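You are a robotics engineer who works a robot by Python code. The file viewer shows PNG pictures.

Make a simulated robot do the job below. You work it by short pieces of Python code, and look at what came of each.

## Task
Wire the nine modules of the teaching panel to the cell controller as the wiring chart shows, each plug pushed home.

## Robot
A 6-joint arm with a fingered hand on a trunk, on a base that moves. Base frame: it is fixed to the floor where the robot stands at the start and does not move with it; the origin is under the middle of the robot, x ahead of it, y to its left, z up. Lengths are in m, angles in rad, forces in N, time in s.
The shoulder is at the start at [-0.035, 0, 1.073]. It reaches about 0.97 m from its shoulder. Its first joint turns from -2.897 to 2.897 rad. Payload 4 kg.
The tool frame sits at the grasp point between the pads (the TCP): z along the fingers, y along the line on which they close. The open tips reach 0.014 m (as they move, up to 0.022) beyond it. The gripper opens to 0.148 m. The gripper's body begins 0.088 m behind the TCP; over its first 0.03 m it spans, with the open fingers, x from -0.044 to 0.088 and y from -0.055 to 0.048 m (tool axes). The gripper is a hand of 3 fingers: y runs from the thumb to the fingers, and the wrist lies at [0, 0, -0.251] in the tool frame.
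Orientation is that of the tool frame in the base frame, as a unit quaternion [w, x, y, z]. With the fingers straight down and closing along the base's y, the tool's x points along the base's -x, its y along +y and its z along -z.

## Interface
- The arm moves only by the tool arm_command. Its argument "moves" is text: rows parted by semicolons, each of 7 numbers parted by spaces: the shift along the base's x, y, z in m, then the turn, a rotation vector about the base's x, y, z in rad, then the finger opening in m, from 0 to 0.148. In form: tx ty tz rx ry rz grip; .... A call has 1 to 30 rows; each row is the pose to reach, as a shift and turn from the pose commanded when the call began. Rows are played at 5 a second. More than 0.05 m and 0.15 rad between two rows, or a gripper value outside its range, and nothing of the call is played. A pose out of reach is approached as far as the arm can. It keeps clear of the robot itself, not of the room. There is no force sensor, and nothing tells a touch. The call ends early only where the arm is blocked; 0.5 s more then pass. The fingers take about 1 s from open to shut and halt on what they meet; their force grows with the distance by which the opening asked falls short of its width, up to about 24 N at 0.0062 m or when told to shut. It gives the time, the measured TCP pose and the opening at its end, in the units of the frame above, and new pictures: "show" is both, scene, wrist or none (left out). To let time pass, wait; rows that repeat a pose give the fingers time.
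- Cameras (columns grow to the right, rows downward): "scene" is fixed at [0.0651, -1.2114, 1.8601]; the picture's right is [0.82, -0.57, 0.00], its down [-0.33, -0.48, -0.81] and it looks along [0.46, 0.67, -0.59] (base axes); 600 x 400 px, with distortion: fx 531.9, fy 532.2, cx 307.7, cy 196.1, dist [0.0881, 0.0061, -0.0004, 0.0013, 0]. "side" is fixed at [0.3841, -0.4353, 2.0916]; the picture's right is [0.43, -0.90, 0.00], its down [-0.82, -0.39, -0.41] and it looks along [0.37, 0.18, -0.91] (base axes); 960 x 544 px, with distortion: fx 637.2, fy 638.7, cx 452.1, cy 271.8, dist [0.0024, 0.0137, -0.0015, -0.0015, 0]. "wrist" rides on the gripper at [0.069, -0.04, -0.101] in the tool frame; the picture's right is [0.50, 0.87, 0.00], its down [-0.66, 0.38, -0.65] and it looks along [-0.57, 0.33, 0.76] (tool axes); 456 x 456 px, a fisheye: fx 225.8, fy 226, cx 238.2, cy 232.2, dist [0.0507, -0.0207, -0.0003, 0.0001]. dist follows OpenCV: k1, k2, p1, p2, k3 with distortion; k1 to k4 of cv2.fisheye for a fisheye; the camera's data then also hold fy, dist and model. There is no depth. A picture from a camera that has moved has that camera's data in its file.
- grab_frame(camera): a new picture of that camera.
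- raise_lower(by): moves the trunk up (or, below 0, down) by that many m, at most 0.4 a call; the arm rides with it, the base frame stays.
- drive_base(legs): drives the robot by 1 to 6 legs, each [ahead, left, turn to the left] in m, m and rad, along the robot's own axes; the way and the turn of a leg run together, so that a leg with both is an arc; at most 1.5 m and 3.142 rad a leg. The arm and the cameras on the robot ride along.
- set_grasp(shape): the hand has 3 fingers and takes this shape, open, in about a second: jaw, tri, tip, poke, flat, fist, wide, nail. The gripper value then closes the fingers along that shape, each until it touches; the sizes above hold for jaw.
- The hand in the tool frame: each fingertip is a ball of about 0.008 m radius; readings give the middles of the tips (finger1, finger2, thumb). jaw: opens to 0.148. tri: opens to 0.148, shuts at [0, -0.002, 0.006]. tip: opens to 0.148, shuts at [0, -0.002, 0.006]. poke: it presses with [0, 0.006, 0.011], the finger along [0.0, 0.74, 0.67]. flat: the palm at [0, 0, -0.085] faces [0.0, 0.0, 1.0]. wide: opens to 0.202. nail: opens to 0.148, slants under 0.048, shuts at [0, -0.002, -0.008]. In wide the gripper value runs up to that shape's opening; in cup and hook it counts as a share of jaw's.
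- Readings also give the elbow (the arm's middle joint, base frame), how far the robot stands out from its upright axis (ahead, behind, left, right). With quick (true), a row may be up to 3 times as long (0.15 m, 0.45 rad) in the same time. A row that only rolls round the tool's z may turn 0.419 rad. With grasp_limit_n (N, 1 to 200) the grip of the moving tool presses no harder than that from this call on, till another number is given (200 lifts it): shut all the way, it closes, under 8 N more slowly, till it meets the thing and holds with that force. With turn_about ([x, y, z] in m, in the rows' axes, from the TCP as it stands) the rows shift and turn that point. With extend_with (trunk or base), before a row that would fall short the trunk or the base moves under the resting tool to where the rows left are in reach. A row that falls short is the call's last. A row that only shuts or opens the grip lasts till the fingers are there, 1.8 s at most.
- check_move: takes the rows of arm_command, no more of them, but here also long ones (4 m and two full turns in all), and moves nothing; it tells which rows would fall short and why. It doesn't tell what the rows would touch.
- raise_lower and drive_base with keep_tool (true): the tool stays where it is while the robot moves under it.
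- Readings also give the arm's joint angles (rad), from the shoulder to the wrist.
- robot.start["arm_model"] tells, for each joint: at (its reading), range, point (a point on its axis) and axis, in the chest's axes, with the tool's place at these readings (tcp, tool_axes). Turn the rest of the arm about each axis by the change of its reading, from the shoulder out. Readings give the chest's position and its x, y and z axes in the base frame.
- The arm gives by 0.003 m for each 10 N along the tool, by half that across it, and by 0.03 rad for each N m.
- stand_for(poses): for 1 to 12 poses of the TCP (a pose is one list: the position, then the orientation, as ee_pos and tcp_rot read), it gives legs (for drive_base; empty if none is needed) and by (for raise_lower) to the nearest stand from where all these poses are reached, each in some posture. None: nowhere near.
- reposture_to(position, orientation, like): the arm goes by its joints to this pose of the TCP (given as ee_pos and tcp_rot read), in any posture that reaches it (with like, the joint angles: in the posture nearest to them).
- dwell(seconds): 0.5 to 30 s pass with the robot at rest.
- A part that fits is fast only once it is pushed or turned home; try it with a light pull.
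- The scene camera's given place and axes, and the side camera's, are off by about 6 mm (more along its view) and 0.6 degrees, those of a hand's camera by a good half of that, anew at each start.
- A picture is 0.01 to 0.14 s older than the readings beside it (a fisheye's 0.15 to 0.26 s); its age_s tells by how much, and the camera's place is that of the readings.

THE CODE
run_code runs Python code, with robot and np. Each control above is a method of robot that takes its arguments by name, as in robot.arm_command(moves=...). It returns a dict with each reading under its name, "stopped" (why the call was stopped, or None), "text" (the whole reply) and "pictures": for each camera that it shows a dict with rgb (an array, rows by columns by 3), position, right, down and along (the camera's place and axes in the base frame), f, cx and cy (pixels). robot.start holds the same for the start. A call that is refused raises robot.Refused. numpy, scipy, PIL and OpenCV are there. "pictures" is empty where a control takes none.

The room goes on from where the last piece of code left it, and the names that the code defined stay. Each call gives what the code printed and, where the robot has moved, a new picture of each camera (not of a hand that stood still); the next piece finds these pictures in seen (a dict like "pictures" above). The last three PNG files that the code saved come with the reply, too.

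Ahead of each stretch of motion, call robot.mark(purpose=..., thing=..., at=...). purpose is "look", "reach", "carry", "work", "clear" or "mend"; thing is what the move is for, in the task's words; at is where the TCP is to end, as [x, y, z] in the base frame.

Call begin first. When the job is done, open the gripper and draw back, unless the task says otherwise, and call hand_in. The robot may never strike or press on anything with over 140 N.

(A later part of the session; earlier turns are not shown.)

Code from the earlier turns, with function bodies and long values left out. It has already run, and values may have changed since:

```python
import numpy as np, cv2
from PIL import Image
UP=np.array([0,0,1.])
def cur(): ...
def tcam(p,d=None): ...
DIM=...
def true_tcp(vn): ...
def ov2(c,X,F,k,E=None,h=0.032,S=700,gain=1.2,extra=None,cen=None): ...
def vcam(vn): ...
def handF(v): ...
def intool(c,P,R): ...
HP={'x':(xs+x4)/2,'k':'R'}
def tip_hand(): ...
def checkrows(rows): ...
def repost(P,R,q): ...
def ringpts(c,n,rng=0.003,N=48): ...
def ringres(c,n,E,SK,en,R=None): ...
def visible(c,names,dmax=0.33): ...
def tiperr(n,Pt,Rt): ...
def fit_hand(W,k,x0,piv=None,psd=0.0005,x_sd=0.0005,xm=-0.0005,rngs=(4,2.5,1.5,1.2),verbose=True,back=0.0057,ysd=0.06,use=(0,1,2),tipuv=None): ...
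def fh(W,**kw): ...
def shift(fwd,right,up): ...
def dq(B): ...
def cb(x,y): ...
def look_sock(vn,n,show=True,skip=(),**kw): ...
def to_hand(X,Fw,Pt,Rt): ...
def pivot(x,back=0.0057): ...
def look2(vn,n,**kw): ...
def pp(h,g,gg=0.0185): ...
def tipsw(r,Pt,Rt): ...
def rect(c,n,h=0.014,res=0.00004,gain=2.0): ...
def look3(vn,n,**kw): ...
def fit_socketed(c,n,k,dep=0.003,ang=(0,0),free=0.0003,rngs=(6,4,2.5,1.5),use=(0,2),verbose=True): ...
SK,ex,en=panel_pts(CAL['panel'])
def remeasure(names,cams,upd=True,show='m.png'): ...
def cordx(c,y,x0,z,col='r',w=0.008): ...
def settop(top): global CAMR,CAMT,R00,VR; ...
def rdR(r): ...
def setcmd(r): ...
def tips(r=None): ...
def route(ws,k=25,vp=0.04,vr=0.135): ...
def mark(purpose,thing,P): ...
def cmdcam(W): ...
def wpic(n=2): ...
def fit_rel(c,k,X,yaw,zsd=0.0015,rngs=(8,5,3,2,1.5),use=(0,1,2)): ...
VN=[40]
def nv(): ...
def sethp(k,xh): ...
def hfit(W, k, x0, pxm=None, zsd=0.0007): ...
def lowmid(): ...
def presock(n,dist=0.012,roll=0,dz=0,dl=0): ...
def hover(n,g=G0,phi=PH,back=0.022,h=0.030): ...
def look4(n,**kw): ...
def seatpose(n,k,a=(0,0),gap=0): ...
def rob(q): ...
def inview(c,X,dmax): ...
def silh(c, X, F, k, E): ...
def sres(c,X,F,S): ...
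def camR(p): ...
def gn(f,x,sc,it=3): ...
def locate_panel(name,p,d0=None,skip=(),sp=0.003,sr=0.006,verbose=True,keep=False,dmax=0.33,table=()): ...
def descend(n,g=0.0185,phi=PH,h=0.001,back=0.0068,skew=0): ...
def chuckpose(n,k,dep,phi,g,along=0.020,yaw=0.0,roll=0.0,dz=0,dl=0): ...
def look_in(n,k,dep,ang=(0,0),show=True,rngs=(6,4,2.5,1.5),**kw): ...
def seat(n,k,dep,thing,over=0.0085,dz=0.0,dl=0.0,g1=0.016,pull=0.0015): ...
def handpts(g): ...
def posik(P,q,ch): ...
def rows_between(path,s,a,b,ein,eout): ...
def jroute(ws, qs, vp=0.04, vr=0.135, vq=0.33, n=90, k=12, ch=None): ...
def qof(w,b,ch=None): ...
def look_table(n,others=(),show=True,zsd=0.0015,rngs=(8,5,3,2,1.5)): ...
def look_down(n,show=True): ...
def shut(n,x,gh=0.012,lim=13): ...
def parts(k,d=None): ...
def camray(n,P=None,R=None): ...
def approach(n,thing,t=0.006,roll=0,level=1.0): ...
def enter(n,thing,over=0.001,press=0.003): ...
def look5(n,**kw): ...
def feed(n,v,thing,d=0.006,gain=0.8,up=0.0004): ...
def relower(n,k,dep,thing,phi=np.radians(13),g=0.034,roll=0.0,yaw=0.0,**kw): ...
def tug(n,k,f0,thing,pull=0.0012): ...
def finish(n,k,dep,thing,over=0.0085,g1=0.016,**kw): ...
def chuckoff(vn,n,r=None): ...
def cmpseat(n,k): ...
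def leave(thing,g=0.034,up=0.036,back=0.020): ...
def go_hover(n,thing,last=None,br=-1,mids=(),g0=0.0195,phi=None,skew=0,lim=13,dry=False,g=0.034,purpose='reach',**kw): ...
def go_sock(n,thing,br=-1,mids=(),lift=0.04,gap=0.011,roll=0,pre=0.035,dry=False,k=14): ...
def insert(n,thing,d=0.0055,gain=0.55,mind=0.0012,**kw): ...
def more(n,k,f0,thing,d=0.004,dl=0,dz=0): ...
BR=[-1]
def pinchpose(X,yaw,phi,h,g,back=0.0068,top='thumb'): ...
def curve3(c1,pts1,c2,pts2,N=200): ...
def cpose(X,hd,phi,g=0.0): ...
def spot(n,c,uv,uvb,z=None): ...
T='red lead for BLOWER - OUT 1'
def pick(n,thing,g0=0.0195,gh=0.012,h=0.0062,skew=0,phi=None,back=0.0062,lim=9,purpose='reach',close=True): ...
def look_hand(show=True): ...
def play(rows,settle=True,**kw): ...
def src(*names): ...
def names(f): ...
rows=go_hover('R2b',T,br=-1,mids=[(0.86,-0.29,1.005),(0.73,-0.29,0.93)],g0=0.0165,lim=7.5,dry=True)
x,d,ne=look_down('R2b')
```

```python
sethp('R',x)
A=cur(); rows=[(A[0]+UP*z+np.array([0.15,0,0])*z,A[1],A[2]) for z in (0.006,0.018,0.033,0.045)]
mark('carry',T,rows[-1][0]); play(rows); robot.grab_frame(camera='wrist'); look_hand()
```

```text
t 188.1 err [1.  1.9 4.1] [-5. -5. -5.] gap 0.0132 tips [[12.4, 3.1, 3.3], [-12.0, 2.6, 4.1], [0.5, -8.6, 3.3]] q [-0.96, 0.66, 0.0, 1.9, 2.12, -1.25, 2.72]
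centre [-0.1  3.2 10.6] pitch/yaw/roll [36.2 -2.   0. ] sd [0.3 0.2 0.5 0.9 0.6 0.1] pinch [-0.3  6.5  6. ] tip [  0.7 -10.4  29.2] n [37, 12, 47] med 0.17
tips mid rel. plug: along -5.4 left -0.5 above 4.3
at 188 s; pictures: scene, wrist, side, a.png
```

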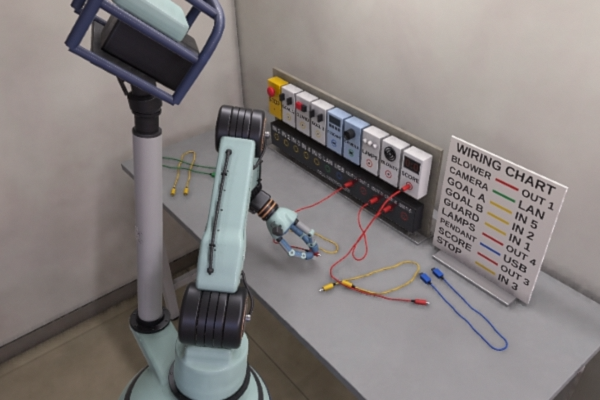

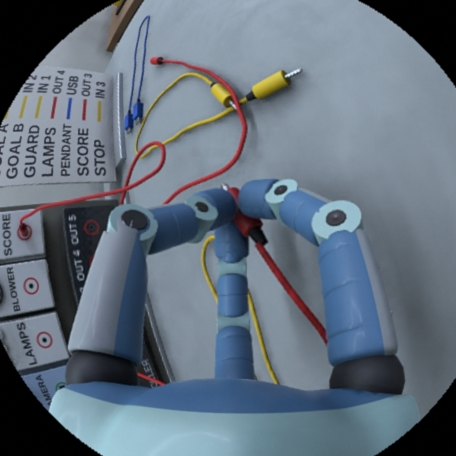

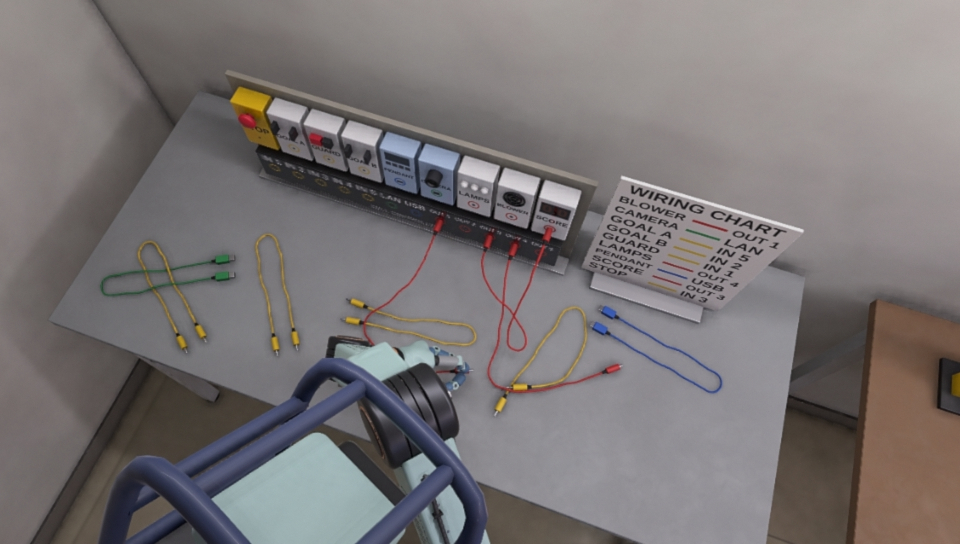

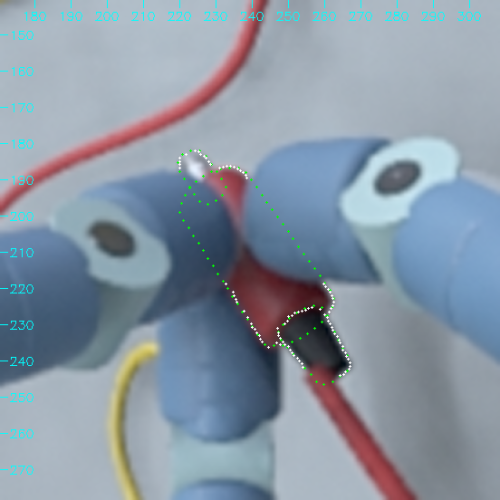

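```python
go_sock('BLOWER',T,mids=[(0.79,-0.29,0.99)],lift=0.02)
e=look4('BLOWER')
```

```text
rows 12 clear [0.052 0.02  0.135 0.718] margin 0.28 min|q6| 0.36 end q [-0.5   0.36  0.    1.86  1.16 -0.36  2.16]
elev [38, 40, 41, 41, 41, 41, 39, 38, 37, 37, 36, 36]
t 191.0 err [3.5 0.4 3.7] [-1.  0. -2.] gap 0.0147 tips [[12.3, 4.1, 4.1], [-11.9, 3.6, 3.9], [0.8, -8.5, 3.1]] q [-0.49, 0.36, 0.0, 1.85, 1.18, -0.36, 2.13]
true-cmd mm [ 0.6 -1.2  2.6] mrad [-1.2  4.  -1.6]
centre [ 0.2  3.8 10.3] pitch/yaw/roll [39.7 -2.7  0. ] sd [0.4 0.3 0.6 1.4 0.8 0.1] pinch [-0.1  7.4  5.9] tip [  1.2 -10.9  28. ] n [31, 0, 42] med 0.18
tip: gap 10.94 right 3.34 up 1.66 mm | axis right 0.7 up 3.0 roll 0.1 deg
tips mid rel. plug: along -4.9 left -0.3 above 4.0
at 191 s; pictures: scene, wrist, side, a.png
```

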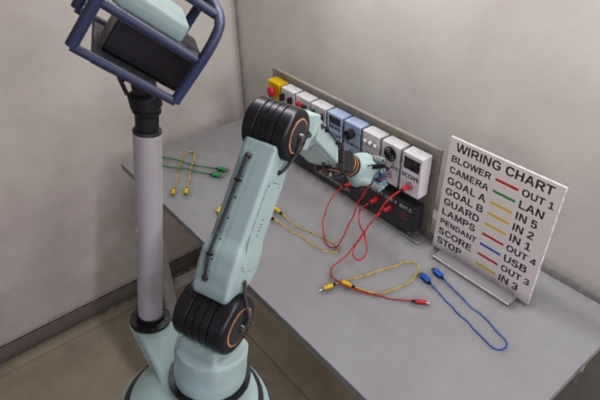

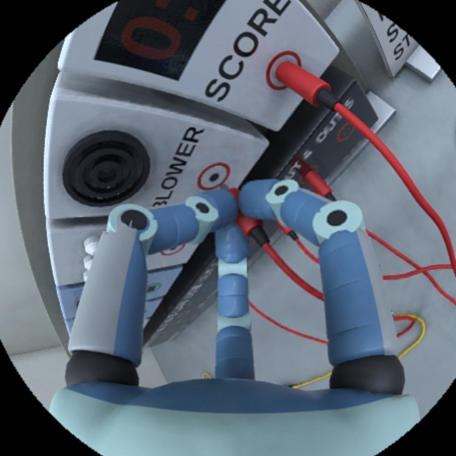

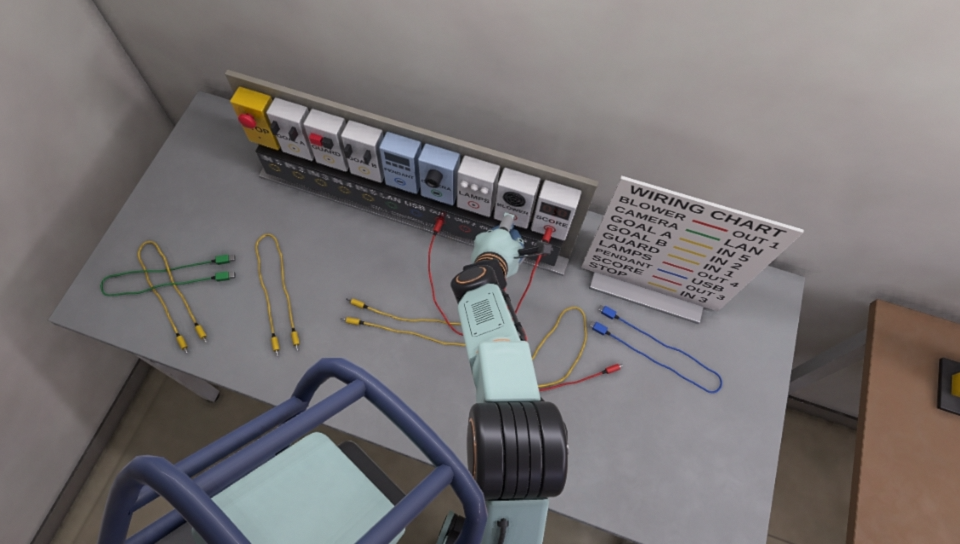

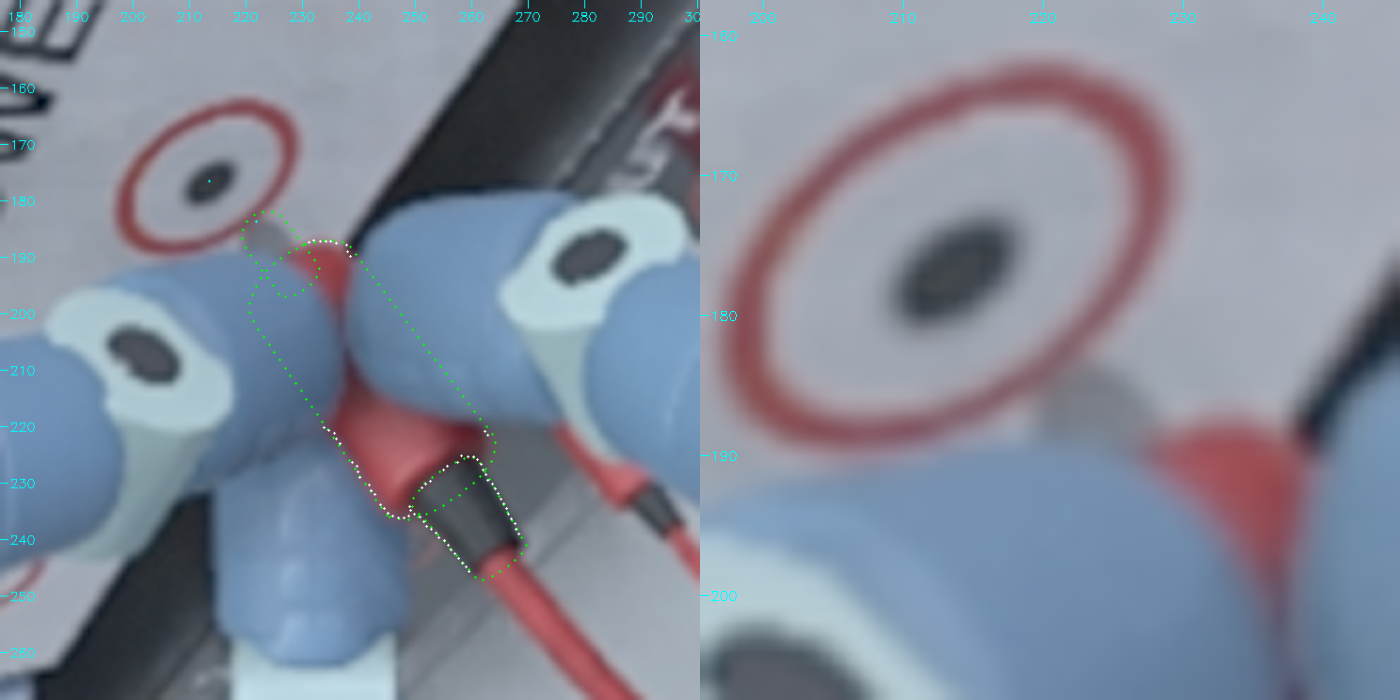

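```python
approach('BLOWER',T,t=0.0055,level=0.6)
e=look4('BLOWER')
```

```text
t 191.8 err [1.9 1.  2.7] [ 3. -5. -3.] gap 0.0142 tips [[12.3, 4.1, 4.1], [-11.9, 3.6, 3.9], [0.8, -8.5, 3.1]] q [-0.48, 0.37, 0.0, 1.81, 1.32, -0.32, 1.98]
true-cmd mm [ 0.2 -0.2  2.3] mrad [ 4.4 -1.2 -0.5]
centre [0.5 2.5 9.6] pitch/yaw/roll [45.7 -4.6  0. ] sd [0.3 0.3 0.6 1.4 0.9 0.1] pinch [0.1 6.6 5.6] tip [  2.4 -13.9  25.6] n [34, 0, 47] med 0.25
tip: gap 3.26 right 2.70 up 7.42 mm | axis right 2.2 up 7.5 roll 0.6 deg
tips mid rel. plug: along -4.9 left -0.1 above 3.1
at 192 s; pictures: scene, wrist, side, a.png
```

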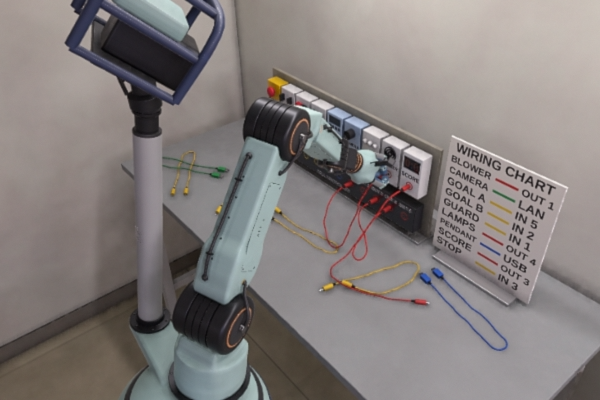

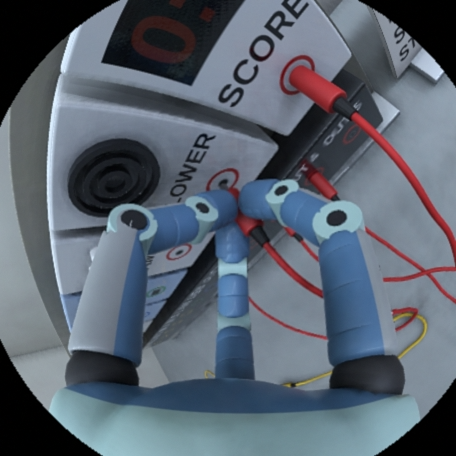

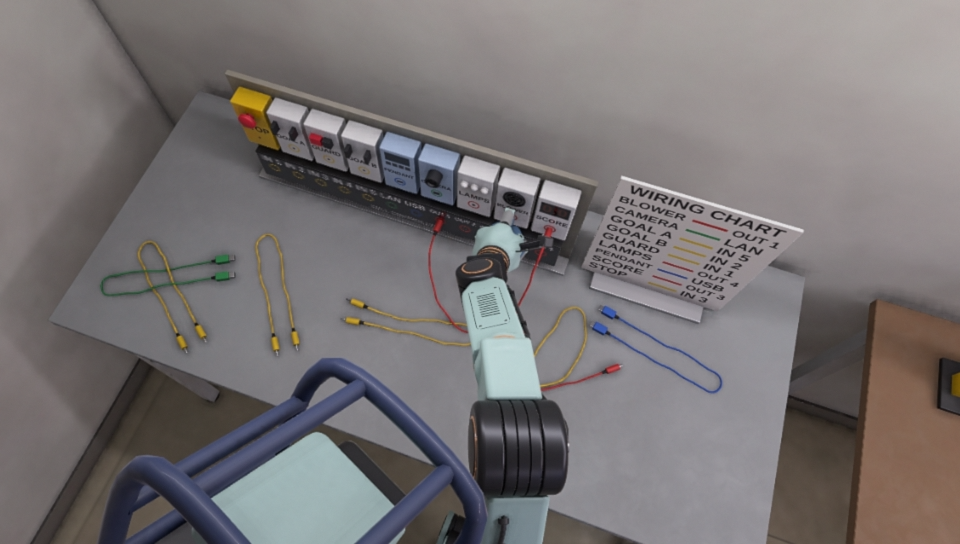

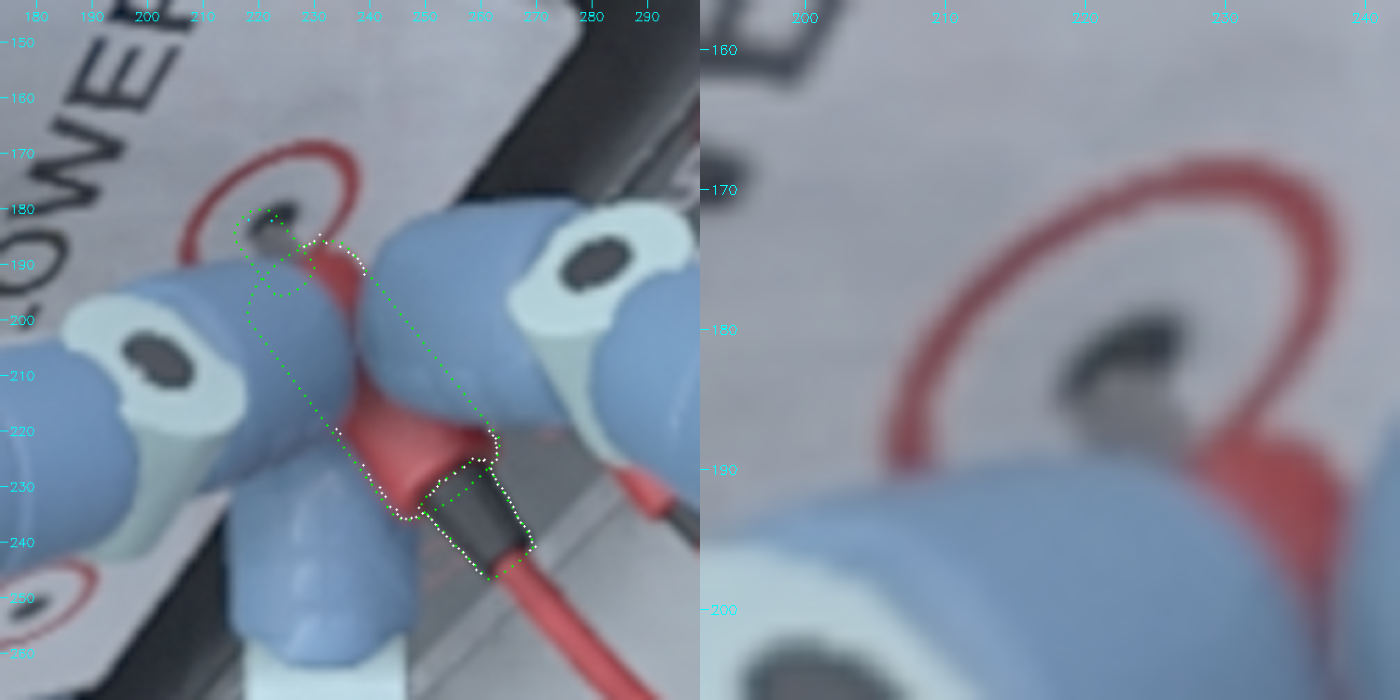

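```python
src('tiperr','camray','hfit','fit_hand')
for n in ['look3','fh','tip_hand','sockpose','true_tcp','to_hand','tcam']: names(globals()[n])
xo=np.r_[np.array([0.2,3.8,10.3])/1e3,np.radians([39.7,-2.7,0])]
sethp('R',xo)
Pt,Rt=true_tcp('W%d'%VN[0]); tp,F=tip_hand(); d=Pt+Rt@tp-SK['BLOWER']; u=camray('BLOWER'); t=-d@u
print(np.round([d@en*1e3,d@ex*1e3,d[2]*1e3],2),'along ray',t*1e3,'across',np.round((d+t*u)*1e3,2),'axis',Rt@F[:,0])
Image.fromarray(ov2(tcam(wpic()),xo[:3],handF(xo[3:]),'R',np.zeros((0,3)),S=700,h=0.036,gain=1.5)).save('a.png')
```

```text
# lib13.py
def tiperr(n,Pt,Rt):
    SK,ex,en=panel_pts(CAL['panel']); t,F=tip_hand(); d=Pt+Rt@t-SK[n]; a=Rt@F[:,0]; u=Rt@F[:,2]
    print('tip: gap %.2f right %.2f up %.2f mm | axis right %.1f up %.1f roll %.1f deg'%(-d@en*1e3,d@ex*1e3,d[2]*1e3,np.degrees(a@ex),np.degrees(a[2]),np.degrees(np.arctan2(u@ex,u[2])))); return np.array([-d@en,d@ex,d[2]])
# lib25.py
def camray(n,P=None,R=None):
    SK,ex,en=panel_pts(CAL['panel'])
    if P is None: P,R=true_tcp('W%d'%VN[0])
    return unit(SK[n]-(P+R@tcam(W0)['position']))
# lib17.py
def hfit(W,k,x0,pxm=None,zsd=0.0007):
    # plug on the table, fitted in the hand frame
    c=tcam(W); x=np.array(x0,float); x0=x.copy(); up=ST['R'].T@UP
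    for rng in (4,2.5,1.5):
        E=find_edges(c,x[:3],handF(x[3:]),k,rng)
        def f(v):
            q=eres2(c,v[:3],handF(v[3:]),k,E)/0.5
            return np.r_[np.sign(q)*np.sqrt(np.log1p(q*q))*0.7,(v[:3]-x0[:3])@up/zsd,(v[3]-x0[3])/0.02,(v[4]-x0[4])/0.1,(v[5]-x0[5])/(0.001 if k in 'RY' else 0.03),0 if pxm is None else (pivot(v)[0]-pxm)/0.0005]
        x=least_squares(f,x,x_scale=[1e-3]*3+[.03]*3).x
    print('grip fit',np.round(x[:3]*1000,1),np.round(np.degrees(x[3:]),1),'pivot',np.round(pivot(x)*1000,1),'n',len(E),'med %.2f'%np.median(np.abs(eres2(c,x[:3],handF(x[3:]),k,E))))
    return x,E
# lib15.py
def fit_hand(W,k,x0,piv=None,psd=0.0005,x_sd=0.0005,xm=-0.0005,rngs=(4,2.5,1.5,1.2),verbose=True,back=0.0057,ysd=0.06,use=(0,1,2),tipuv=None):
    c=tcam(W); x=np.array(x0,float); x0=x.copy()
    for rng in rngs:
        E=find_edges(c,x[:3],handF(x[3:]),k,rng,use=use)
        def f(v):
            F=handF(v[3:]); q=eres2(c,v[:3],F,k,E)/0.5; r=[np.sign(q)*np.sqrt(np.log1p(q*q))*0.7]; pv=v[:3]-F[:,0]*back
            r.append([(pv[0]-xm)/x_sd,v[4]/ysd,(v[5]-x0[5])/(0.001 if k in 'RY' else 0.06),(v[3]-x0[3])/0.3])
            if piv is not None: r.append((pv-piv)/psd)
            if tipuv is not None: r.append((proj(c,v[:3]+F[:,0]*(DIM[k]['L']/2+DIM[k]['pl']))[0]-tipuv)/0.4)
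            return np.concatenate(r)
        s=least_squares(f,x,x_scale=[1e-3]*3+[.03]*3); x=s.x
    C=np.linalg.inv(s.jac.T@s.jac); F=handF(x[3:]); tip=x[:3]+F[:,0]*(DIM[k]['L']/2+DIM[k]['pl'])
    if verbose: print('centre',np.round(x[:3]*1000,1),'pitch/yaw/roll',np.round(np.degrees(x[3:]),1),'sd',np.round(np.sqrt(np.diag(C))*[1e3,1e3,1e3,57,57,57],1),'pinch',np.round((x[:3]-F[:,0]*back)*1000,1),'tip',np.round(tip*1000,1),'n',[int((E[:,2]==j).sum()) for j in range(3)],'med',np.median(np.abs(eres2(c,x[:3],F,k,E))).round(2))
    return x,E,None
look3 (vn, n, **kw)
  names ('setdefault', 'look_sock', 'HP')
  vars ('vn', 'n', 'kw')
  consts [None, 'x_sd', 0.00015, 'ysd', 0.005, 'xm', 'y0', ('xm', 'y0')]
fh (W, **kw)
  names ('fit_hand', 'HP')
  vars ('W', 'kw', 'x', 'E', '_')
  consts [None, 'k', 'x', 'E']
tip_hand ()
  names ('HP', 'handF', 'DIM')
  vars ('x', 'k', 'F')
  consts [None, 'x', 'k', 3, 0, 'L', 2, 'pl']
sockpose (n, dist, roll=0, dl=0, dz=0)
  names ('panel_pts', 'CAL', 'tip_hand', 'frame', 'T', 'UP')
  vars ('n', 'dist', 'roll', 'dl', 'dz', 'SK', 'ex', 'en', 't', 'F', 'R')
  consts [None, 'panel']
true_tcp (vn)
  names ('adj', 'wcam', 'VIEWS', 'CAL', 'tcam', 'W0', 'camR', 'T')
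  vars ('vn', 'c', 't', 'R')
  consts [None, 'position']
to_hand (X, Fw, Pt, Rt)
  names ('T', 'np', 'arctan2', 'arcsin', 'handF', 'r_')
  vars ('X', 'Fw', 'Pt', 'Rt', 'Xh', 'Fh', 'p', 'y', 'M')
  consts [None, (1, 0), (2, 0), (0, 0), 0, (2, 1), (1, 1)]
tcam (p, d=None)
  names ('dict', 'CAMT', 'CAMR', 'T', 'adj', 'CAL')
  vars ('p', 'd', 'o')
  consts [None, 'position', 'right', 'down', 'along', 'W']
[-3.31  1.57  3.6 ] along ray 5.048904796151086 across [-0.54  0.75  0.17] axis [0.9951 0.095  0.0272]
at 192 s; pictures: a.png
```

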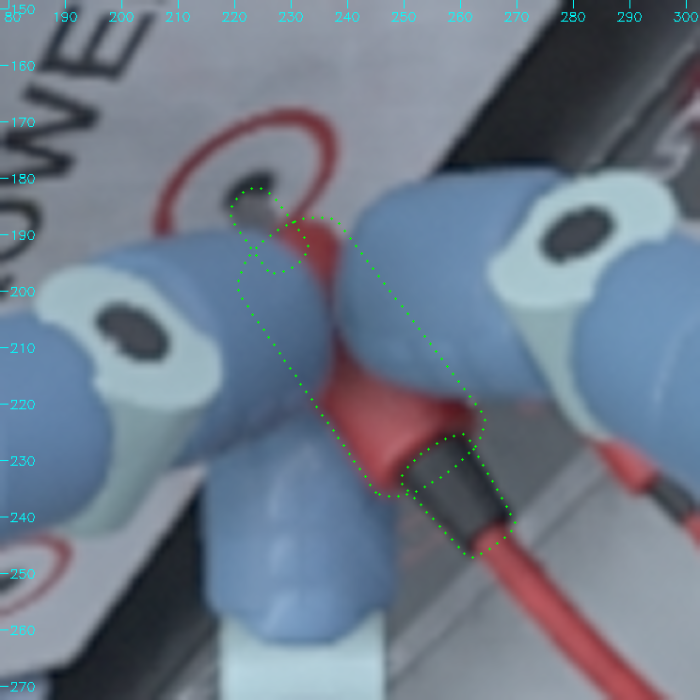

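```python
HP['xm']=float(lowmid()[0])
enter('BLOWER',T); e,v=look5('BLOWER')
```

```text
along ray 5.0 across [-0.5  0.8  0.2]
t 192.7 err [0.7 0.8 3.2] [ 5.  0. -4.] gap 0.0146 tips [[11.8, 4.7, 4.0], [-11.9, 3.6, 3.9], [0.8, -7.9, 2.2]] q [-0.48, 0.39, 0.0, 1.79, 1.33, -0.32, 1.97]
true-cmd mm [-2.6  0.1  1.8] mrad [ 3.8 -1.4 -1.8]
centre [0.4 3.4 9.4] pitch/yaw/roll [43.6 -6.5 -0. ] sd [0.3 0.3 0.6 1.6 1.  0.1] pinch [-0.2  7.3  5.3] tip [  3.  -12.3  25.9] n [29, 0, 46] med 0.18
tip: gap -0.21 right 1.02 up 1.64 mm | axis right 4.1 up 5.4 roll 0.4 deg
tips mid rel. plug: along -4.5 left -0.0 above 3.2
BLOWER depth 1.24 (sd 0.23) shoulder gap 7.76 | axis right 6.3 up 8.2 | off 0.10 -0.01 | n 87 med 0.28
load 2.7
at 193 s; pictures: scene, wrist, side, a.png
```

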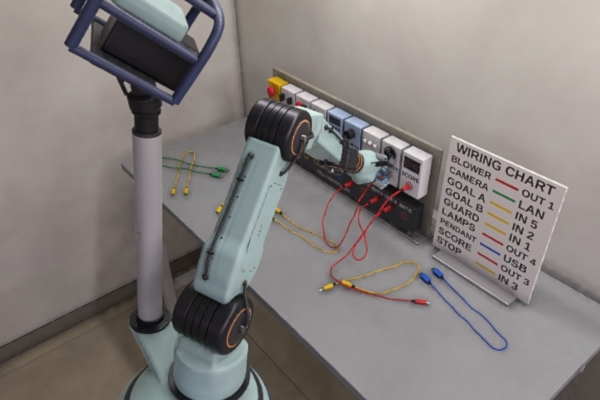

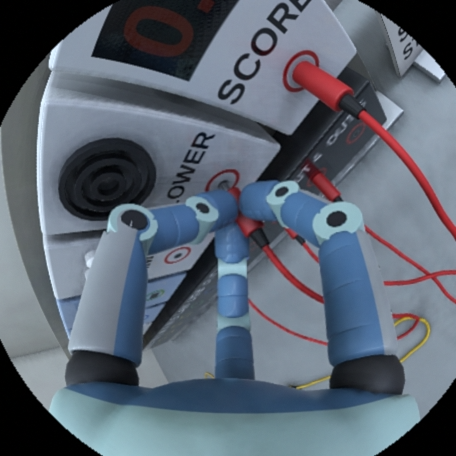

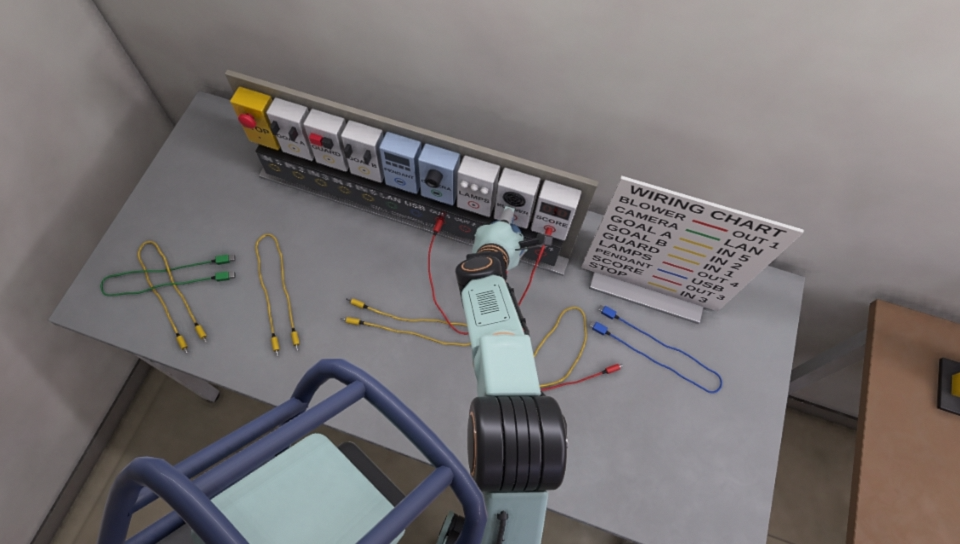

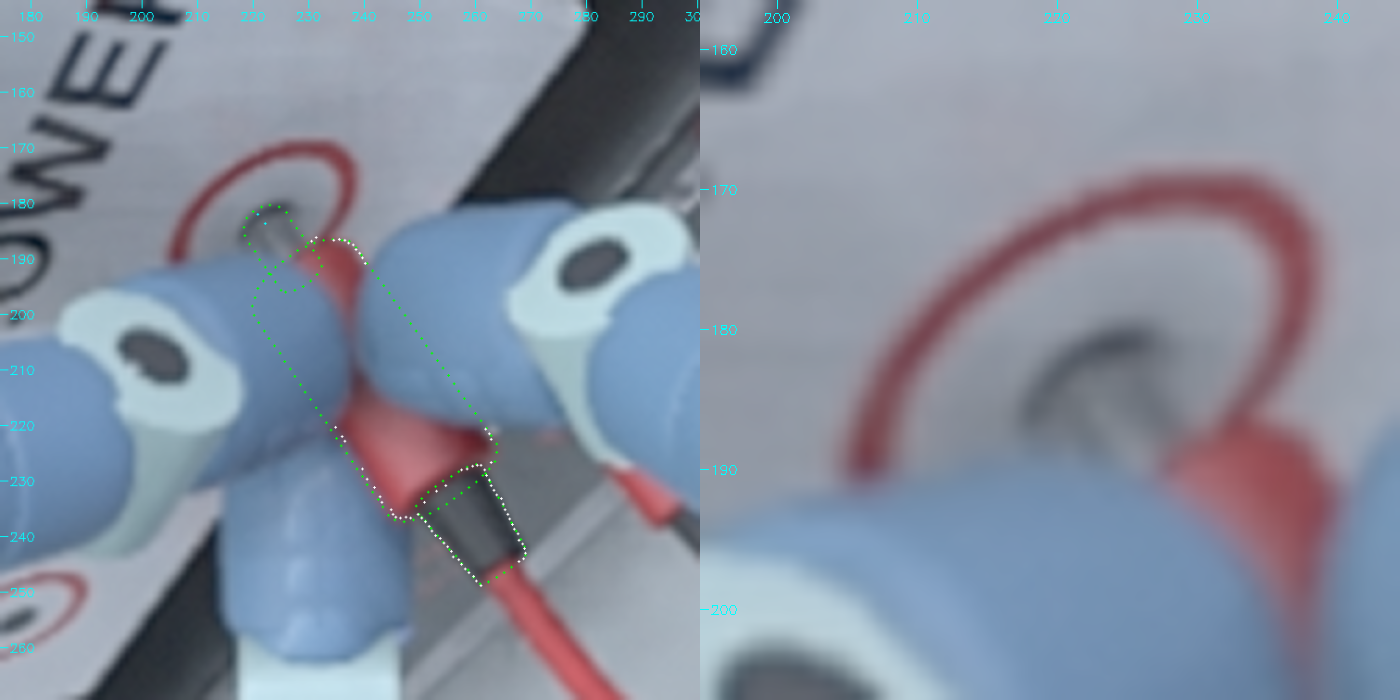

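```python
open('lib29.py','w').write('''
def feed(n,v,thing,d=0.006,gain=0.8,up=0.0004,**kw):
    l=0.027; a,b=np.clip(v[1:3]*l*gain,-0.002,0.002); b+=up
    rows=[shift(d*t,a*s,b*s) for t,s in ((1/3,0.7),(2/3,1),(1,1))]; mark('work',thing,rows[-1][0]); play(rows,**kw); robot.grab_frame(camera='wrist')
''')
exec(open('lib29.py').read())
feed('BLOWER',v,T,d=0.0055,gain=0.5,grasp_limit_n=12); e,v=look5('BLOWER')
```

```text
t 193.6 err [-2.2 -0.   3. ] [5. 0. 3.] gap 0.0142 tips [[11.4, 4.6, 3.8], [-11.5, 3.4, 4.0], [-0.1, -6.1, 1.4]] q [-0.48, 0.39, 0.0, 1.77, 1.36, -0.3, 1.93]
true-cmd mm [-4.4  0.6  1.8] mrad [4.4 1.2 0.5]
centre [0.  4.5 9. ] pitch/yaw/roll [38.9 -4.5 -0. ] sd [0.3 0.3 0.6 1.5 0.9 0.1] pinch [-0.4  8.1  4.6] tip [ 1.8 -9.9 26.8] n [29, 0, 42] med 0.16
tip: gap -3.03 right 0.64 up 1.43 mm | axis right 2.0 up 0.6 roll 0.3 deg
tips mid rel. plug: along -3.6 left -0.2 above 3.6
BLOWER depth 4.09 (sd 0.29) shoulder gap 4.91 | axis right 5.5 up 4.3 | off 0.05 0.02 | n 81 med 0.29
load 4.5
at 194 s; pictures: scene, wrist, side, a.png
```

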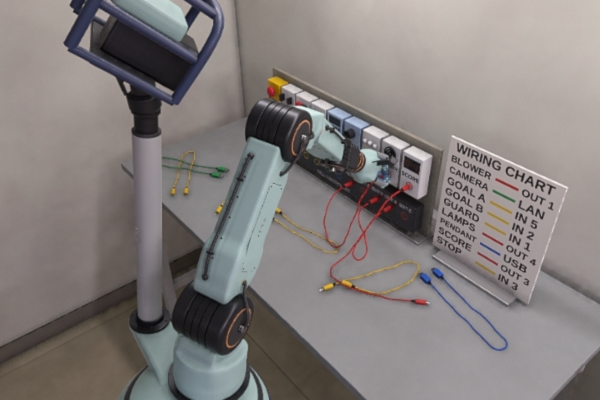

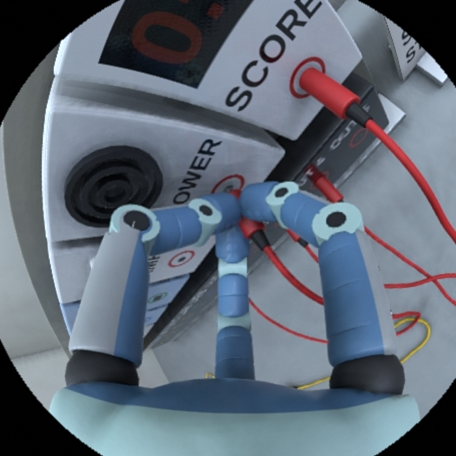

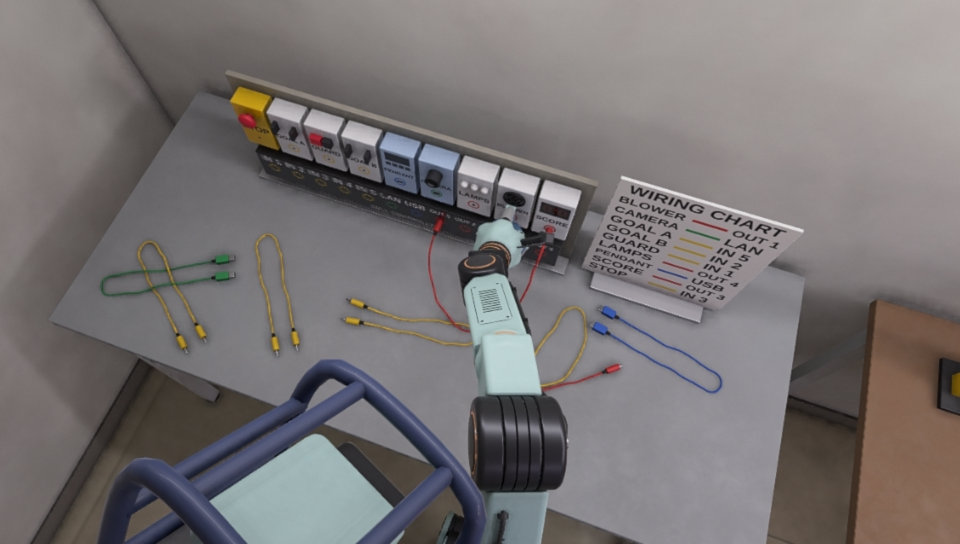

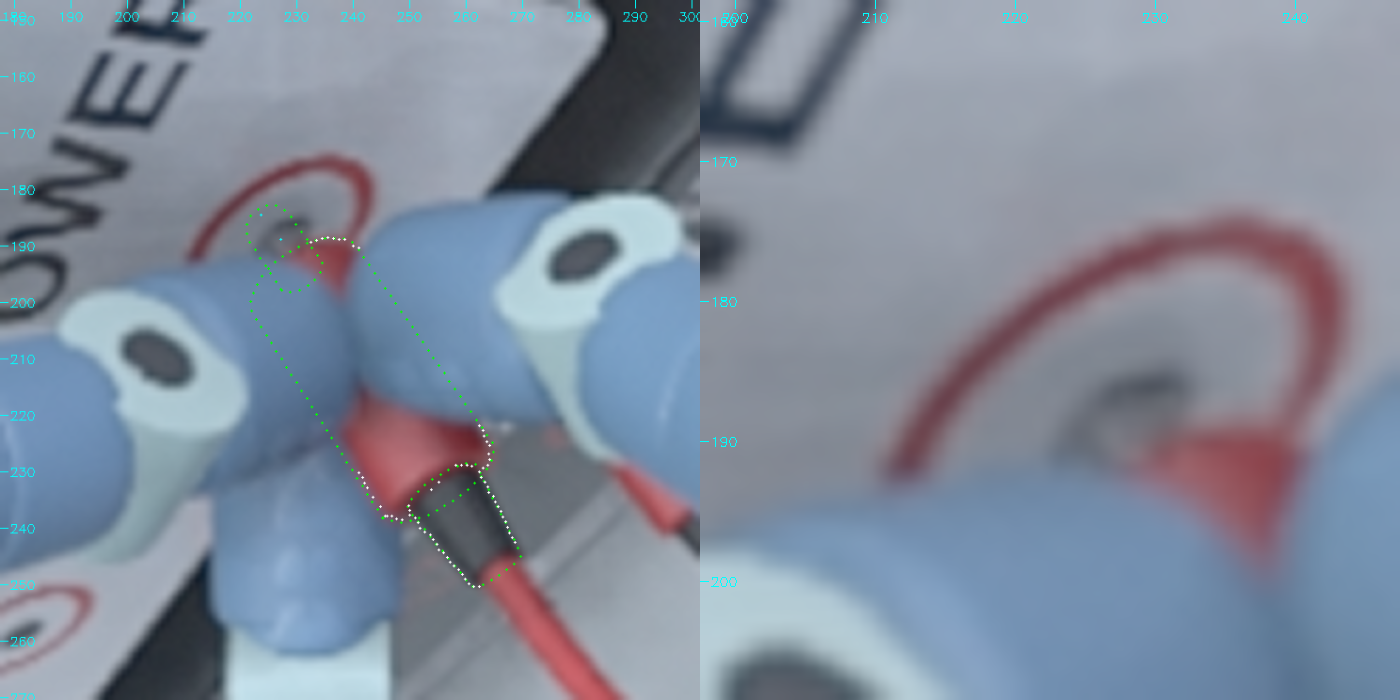

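```python
B=shift(0.002,0.0013,0.0008); mark('work',T,B[0]); play([B]); robot.grab_frame(camera='wrist'); e,v=look5('BLOWER')
```

```text
t 194.2 err [-3.1  1.8  1.8] [5. 0. 3.] gap 0.0142 tips [[11.4, 4.6, 3.8], [-11.5, 3.4, 4.0], [0.7, -4.0, 1.5]] q [-0.48, 0.39, 0.0, 1.77, 1.38, -0.3, 1.92]
true-cmd mm [-4.7  1.4  2.1] mrad [5.8 1.3 0.8]
centre [0.1 5.7 9. ] pitch/yaw/roll [35. -5. -0.] sd [0.4 0.3 0.6 1.6 0.9 0.1] pinch [-0.4  9.   4.3] tip [ 2.1 -7.4 27.8] n [27, 0, 45] med 0.22
tip: gap -4.07 right 1.31 up -0.00 mm | axis right 2.4 up -3.3 roll 0.2 deg
tips mid rel. plug: along -3.2 left -0.1 above 4.3
BLOWER depth 5.20 (sd 0.31) shoulder gap 3.80 | axis right 4.6 up 1.3 | off 0.19 -0.05 | n 75 med 0.27
load 4.7
at 194 s; pictures: scene, wrist, side, a.png
```

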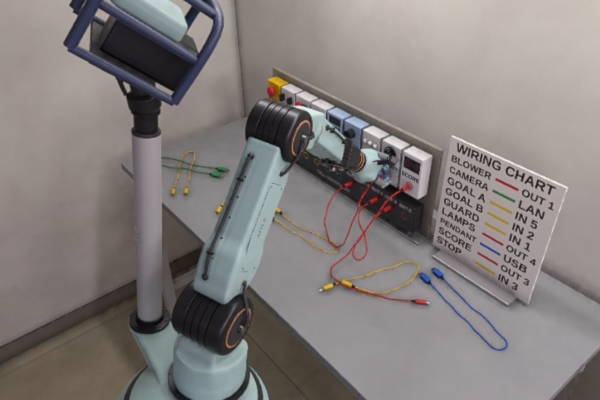

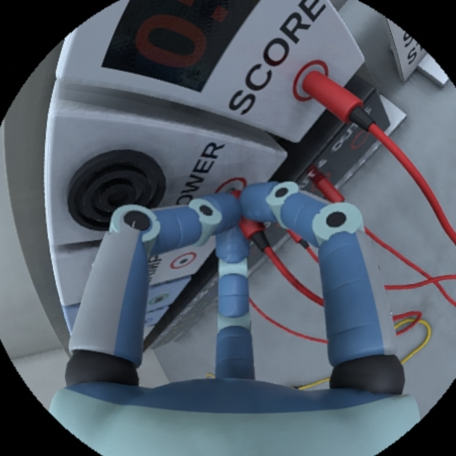

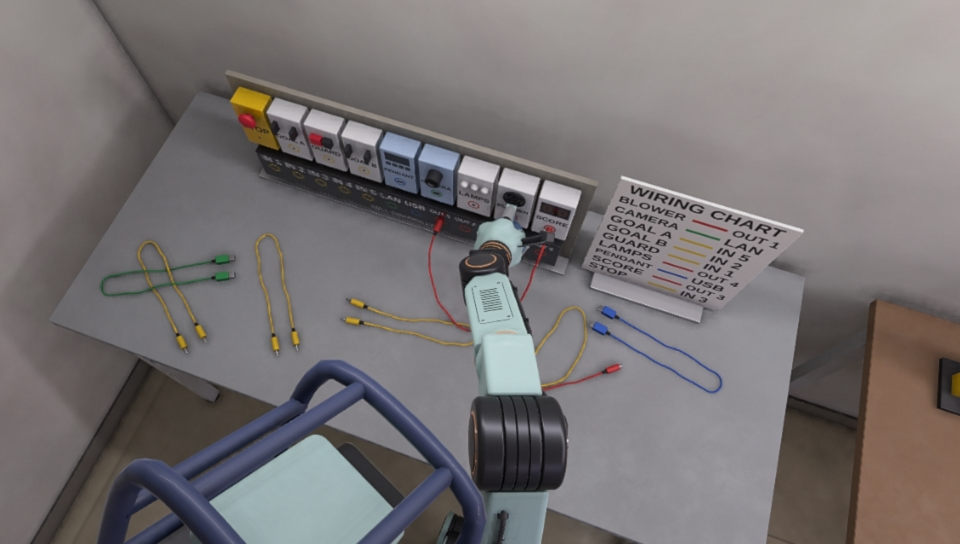

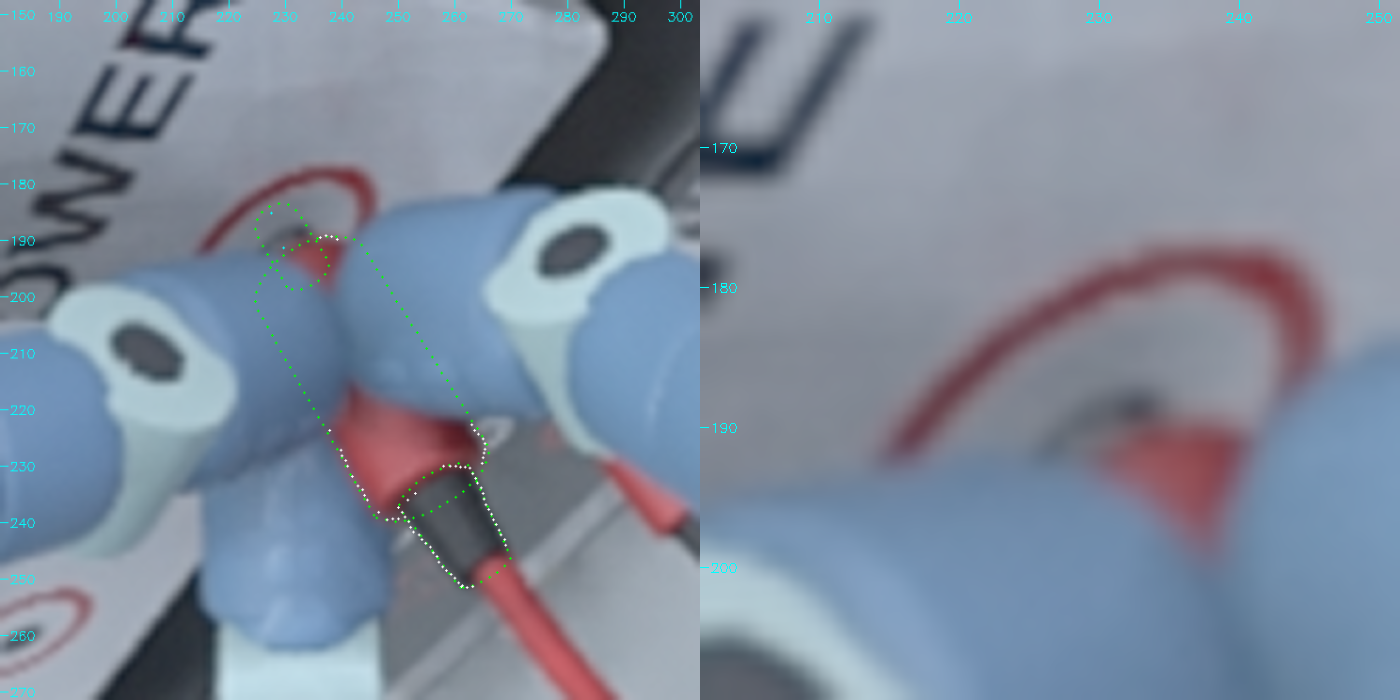

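```python
v,f0=finish('BLOWER','R',0.0047,T,over=0.0105)
```

```text
adjust 0
rows 4 clear table/panel/chart/wall [ 0.156 -0.002  0.127  0.897]
 margin 0.18 max dq [0.01 0.05 0.   0.08 0.46 0.18 0.46] end q [-0.52  0.52  0.    1.98  0.52 -0.93  2.82]
t 196.8 err [2.3 1.7 1.9] [ 2. -3. -4.] gap 0.0335 tips [[21.0, 12.6, 5.5], [-21.5, 12.9, 5.7], [0.4, -26.0, 6.7]] q [-0.52, 0.51, 0.0, 1.98, 0.53, -0.94, 2.81]
true-cmd mm [-0.2  1.2  1.6] mrad [ 1.4 -2.2 -2.9]
BLOWER depth 5.42 (sd 0.48) shoulder gap 3.58 | axis right 0.8 up 2.0 | off -0.12 -0.13 | n 120 med 0.19
   in hand [-1.1 -1.1 11.9] [14.8 -0.6 -0.1]
chuck off axis right/up [ 0.7 -0.3] behind shoulder 21.9
t 199.1 err [-5.3  0.6  4.1] [ 2. -3. -4.] gap 0.016 tips [[9.0, 6.5, 2.4], [-10.1, 6.4, 3.0], [1.0, -10.3, 3.9]] q [-0.52, 0.52, 0.0, 1.95, 0.54, -0.92, 2.8]
true-cmd mm [-9.3  0.8  2.8] mrad [ 2.2 -2.8 -3.9]
BLOWER depth 8.37 (sd 0.53) shoulder gap 0.63 | axis right 5.3 up 0.2 | off -0.33 0.13 | n 64 med 0.27
   in hand [-1.1  0.2 10. ] [13.1 -5.1 -0.1]
load mm 9.1
t 199.6 err [3.3 0.7 2.4] [ 2. -3. -4.] gap 0.0156 tips [[9.3, 5.6, 3.6], [-10.1, 6.4, 3.0], [1.0, -10.3, 3.9]] q [-0.52, 0.52, 0.0, 1.96, 0.54, -0.93, 2.81]
true-cmd mm [1.7 1.2 2.5] mrad [ 2.2 -4.  -4.5]
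BLOWER depth 9.64 (sd 0.52) shoulder gap -0.64 | axis right 2.5 up 0.1 | off -0.28 0.18 | n 65 med 0.19
   in hand [-1.1 -0.4 10.4] [12.9 -2.3 -0.1]
pull mm 1.9
chuck [20.3  0.2  0.8]
at 200 s; pictures: scene, wrist, side, a.png
```

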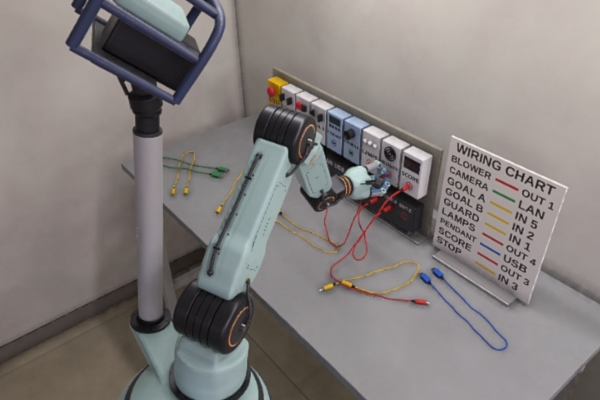

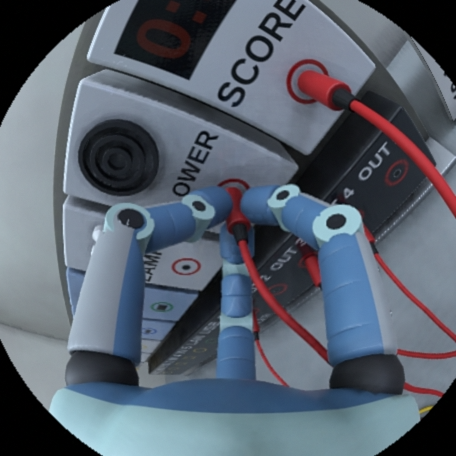

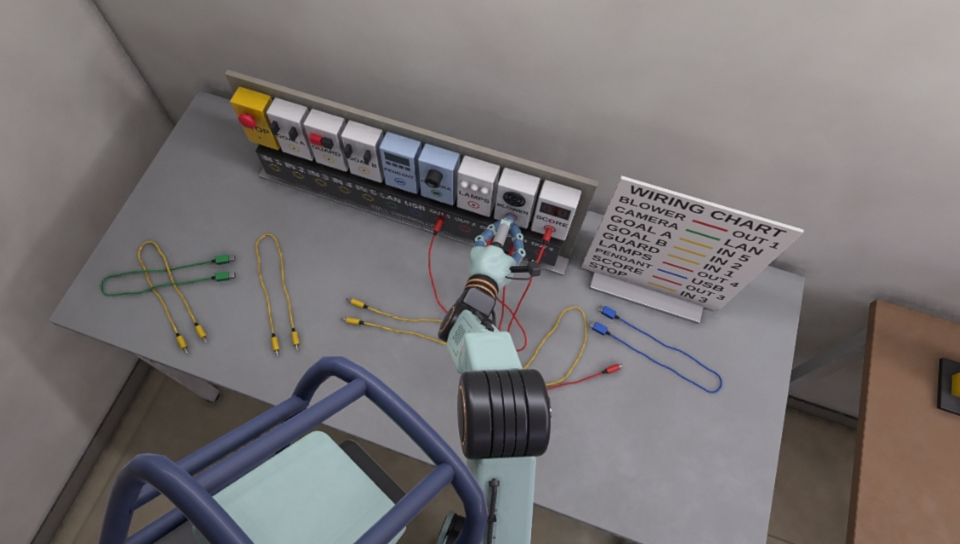

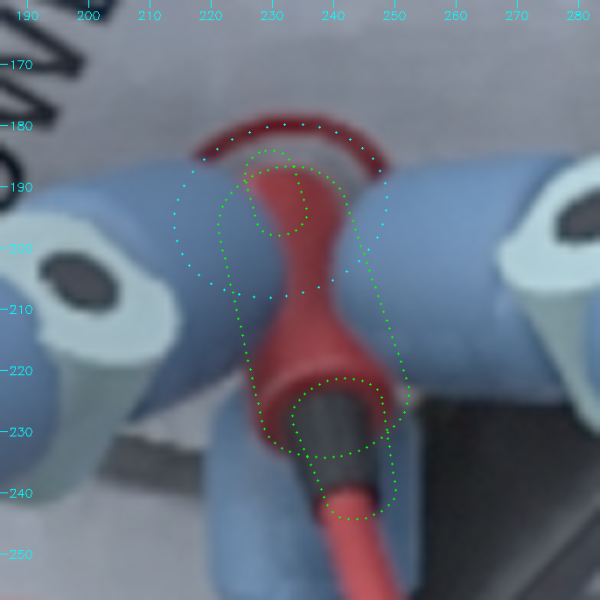

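```python
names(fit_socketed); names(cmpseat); print(DIM)
ims=[]
for j in range(VN[0]-2,VN[0]+1):
    c=vcam('W%d'%j)
    X,F,E,v=fit_socketed(c,'SCORE','R',dep=0.009,rngs=(4,2.5,1.5))
    X,F,E,v=fit_socketed(c,'BLOWER','R',dep=0.009 if j>VN[0]-2 else 0.005,rngs=(4,2.5,1.5))
    ims.append(ov2(c,X,F,'R',E,S=520,gain=1.6,h=0.03))
Image.fromarray(np.hstack(ims)).save('a.png')
```

```text
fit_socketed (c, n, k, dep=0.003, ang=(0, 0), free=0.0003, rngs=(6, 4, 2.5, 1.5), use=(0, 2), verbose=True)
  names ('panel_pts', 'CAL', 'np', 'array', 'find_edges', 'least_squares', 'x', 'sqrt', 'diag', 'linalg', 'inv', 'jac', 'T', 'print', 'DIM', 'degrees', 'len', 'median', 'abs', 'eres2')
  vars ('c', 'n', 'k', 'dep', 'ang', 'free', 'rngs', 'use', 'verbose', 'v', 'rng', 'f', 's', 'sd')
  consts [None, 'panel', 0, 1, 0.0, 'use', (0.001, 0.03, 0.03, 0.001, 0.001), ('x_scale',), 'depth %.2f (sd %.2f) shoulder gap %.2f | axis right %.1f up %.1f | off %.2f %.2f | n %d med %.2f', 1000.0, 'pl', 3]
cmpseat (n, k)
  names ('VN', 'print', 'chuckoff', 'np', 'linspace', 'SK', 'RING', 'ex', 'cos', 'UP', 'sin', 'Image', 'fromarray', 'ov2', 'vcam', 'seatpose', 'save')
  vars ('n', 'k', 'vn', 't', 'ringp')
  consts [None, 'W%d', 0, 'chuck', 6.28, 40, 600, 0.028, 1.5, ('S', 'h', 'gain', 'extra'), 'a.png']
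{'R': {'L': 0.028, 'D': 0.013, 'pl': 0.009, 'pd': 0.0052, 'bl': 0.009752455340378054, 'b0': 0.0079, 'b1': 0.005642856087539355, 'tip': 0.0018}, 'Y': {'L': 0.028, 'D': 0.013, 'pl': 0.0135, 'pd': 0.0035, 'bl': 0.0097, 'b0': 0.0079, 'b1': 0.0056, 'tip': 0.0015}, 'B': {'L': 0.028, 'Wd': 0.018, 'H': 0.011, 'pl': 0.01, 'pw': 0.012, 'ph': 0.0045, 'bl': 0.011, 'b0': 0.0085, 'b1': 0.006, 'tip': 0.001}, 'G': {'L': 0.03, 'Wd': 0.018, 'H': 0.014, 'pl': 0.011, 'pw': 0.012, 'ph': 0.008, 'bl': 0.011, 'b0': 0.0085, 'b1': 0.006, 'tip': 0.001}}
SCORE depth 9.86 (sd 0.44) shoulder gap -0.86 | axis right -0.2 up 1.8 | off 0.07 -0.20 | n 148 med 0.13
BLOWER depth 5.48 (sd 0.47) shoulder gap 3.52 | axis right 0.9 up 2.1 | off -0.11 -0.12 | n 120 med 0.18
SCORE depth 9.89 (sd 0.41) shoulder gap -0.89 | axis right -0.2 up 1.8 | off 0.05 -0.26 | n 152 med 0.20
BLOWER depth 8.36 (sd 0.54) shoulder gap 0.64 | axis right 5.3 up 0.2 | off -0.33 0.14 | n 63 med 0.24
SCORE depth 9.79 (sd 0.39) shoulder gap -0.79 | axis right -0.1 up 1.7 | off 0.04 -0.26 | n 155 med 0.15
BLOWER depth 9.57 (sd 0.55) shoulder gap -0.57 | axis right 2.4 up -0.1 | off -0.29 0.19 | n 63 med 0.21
at 200 s; pictures: a.png
```

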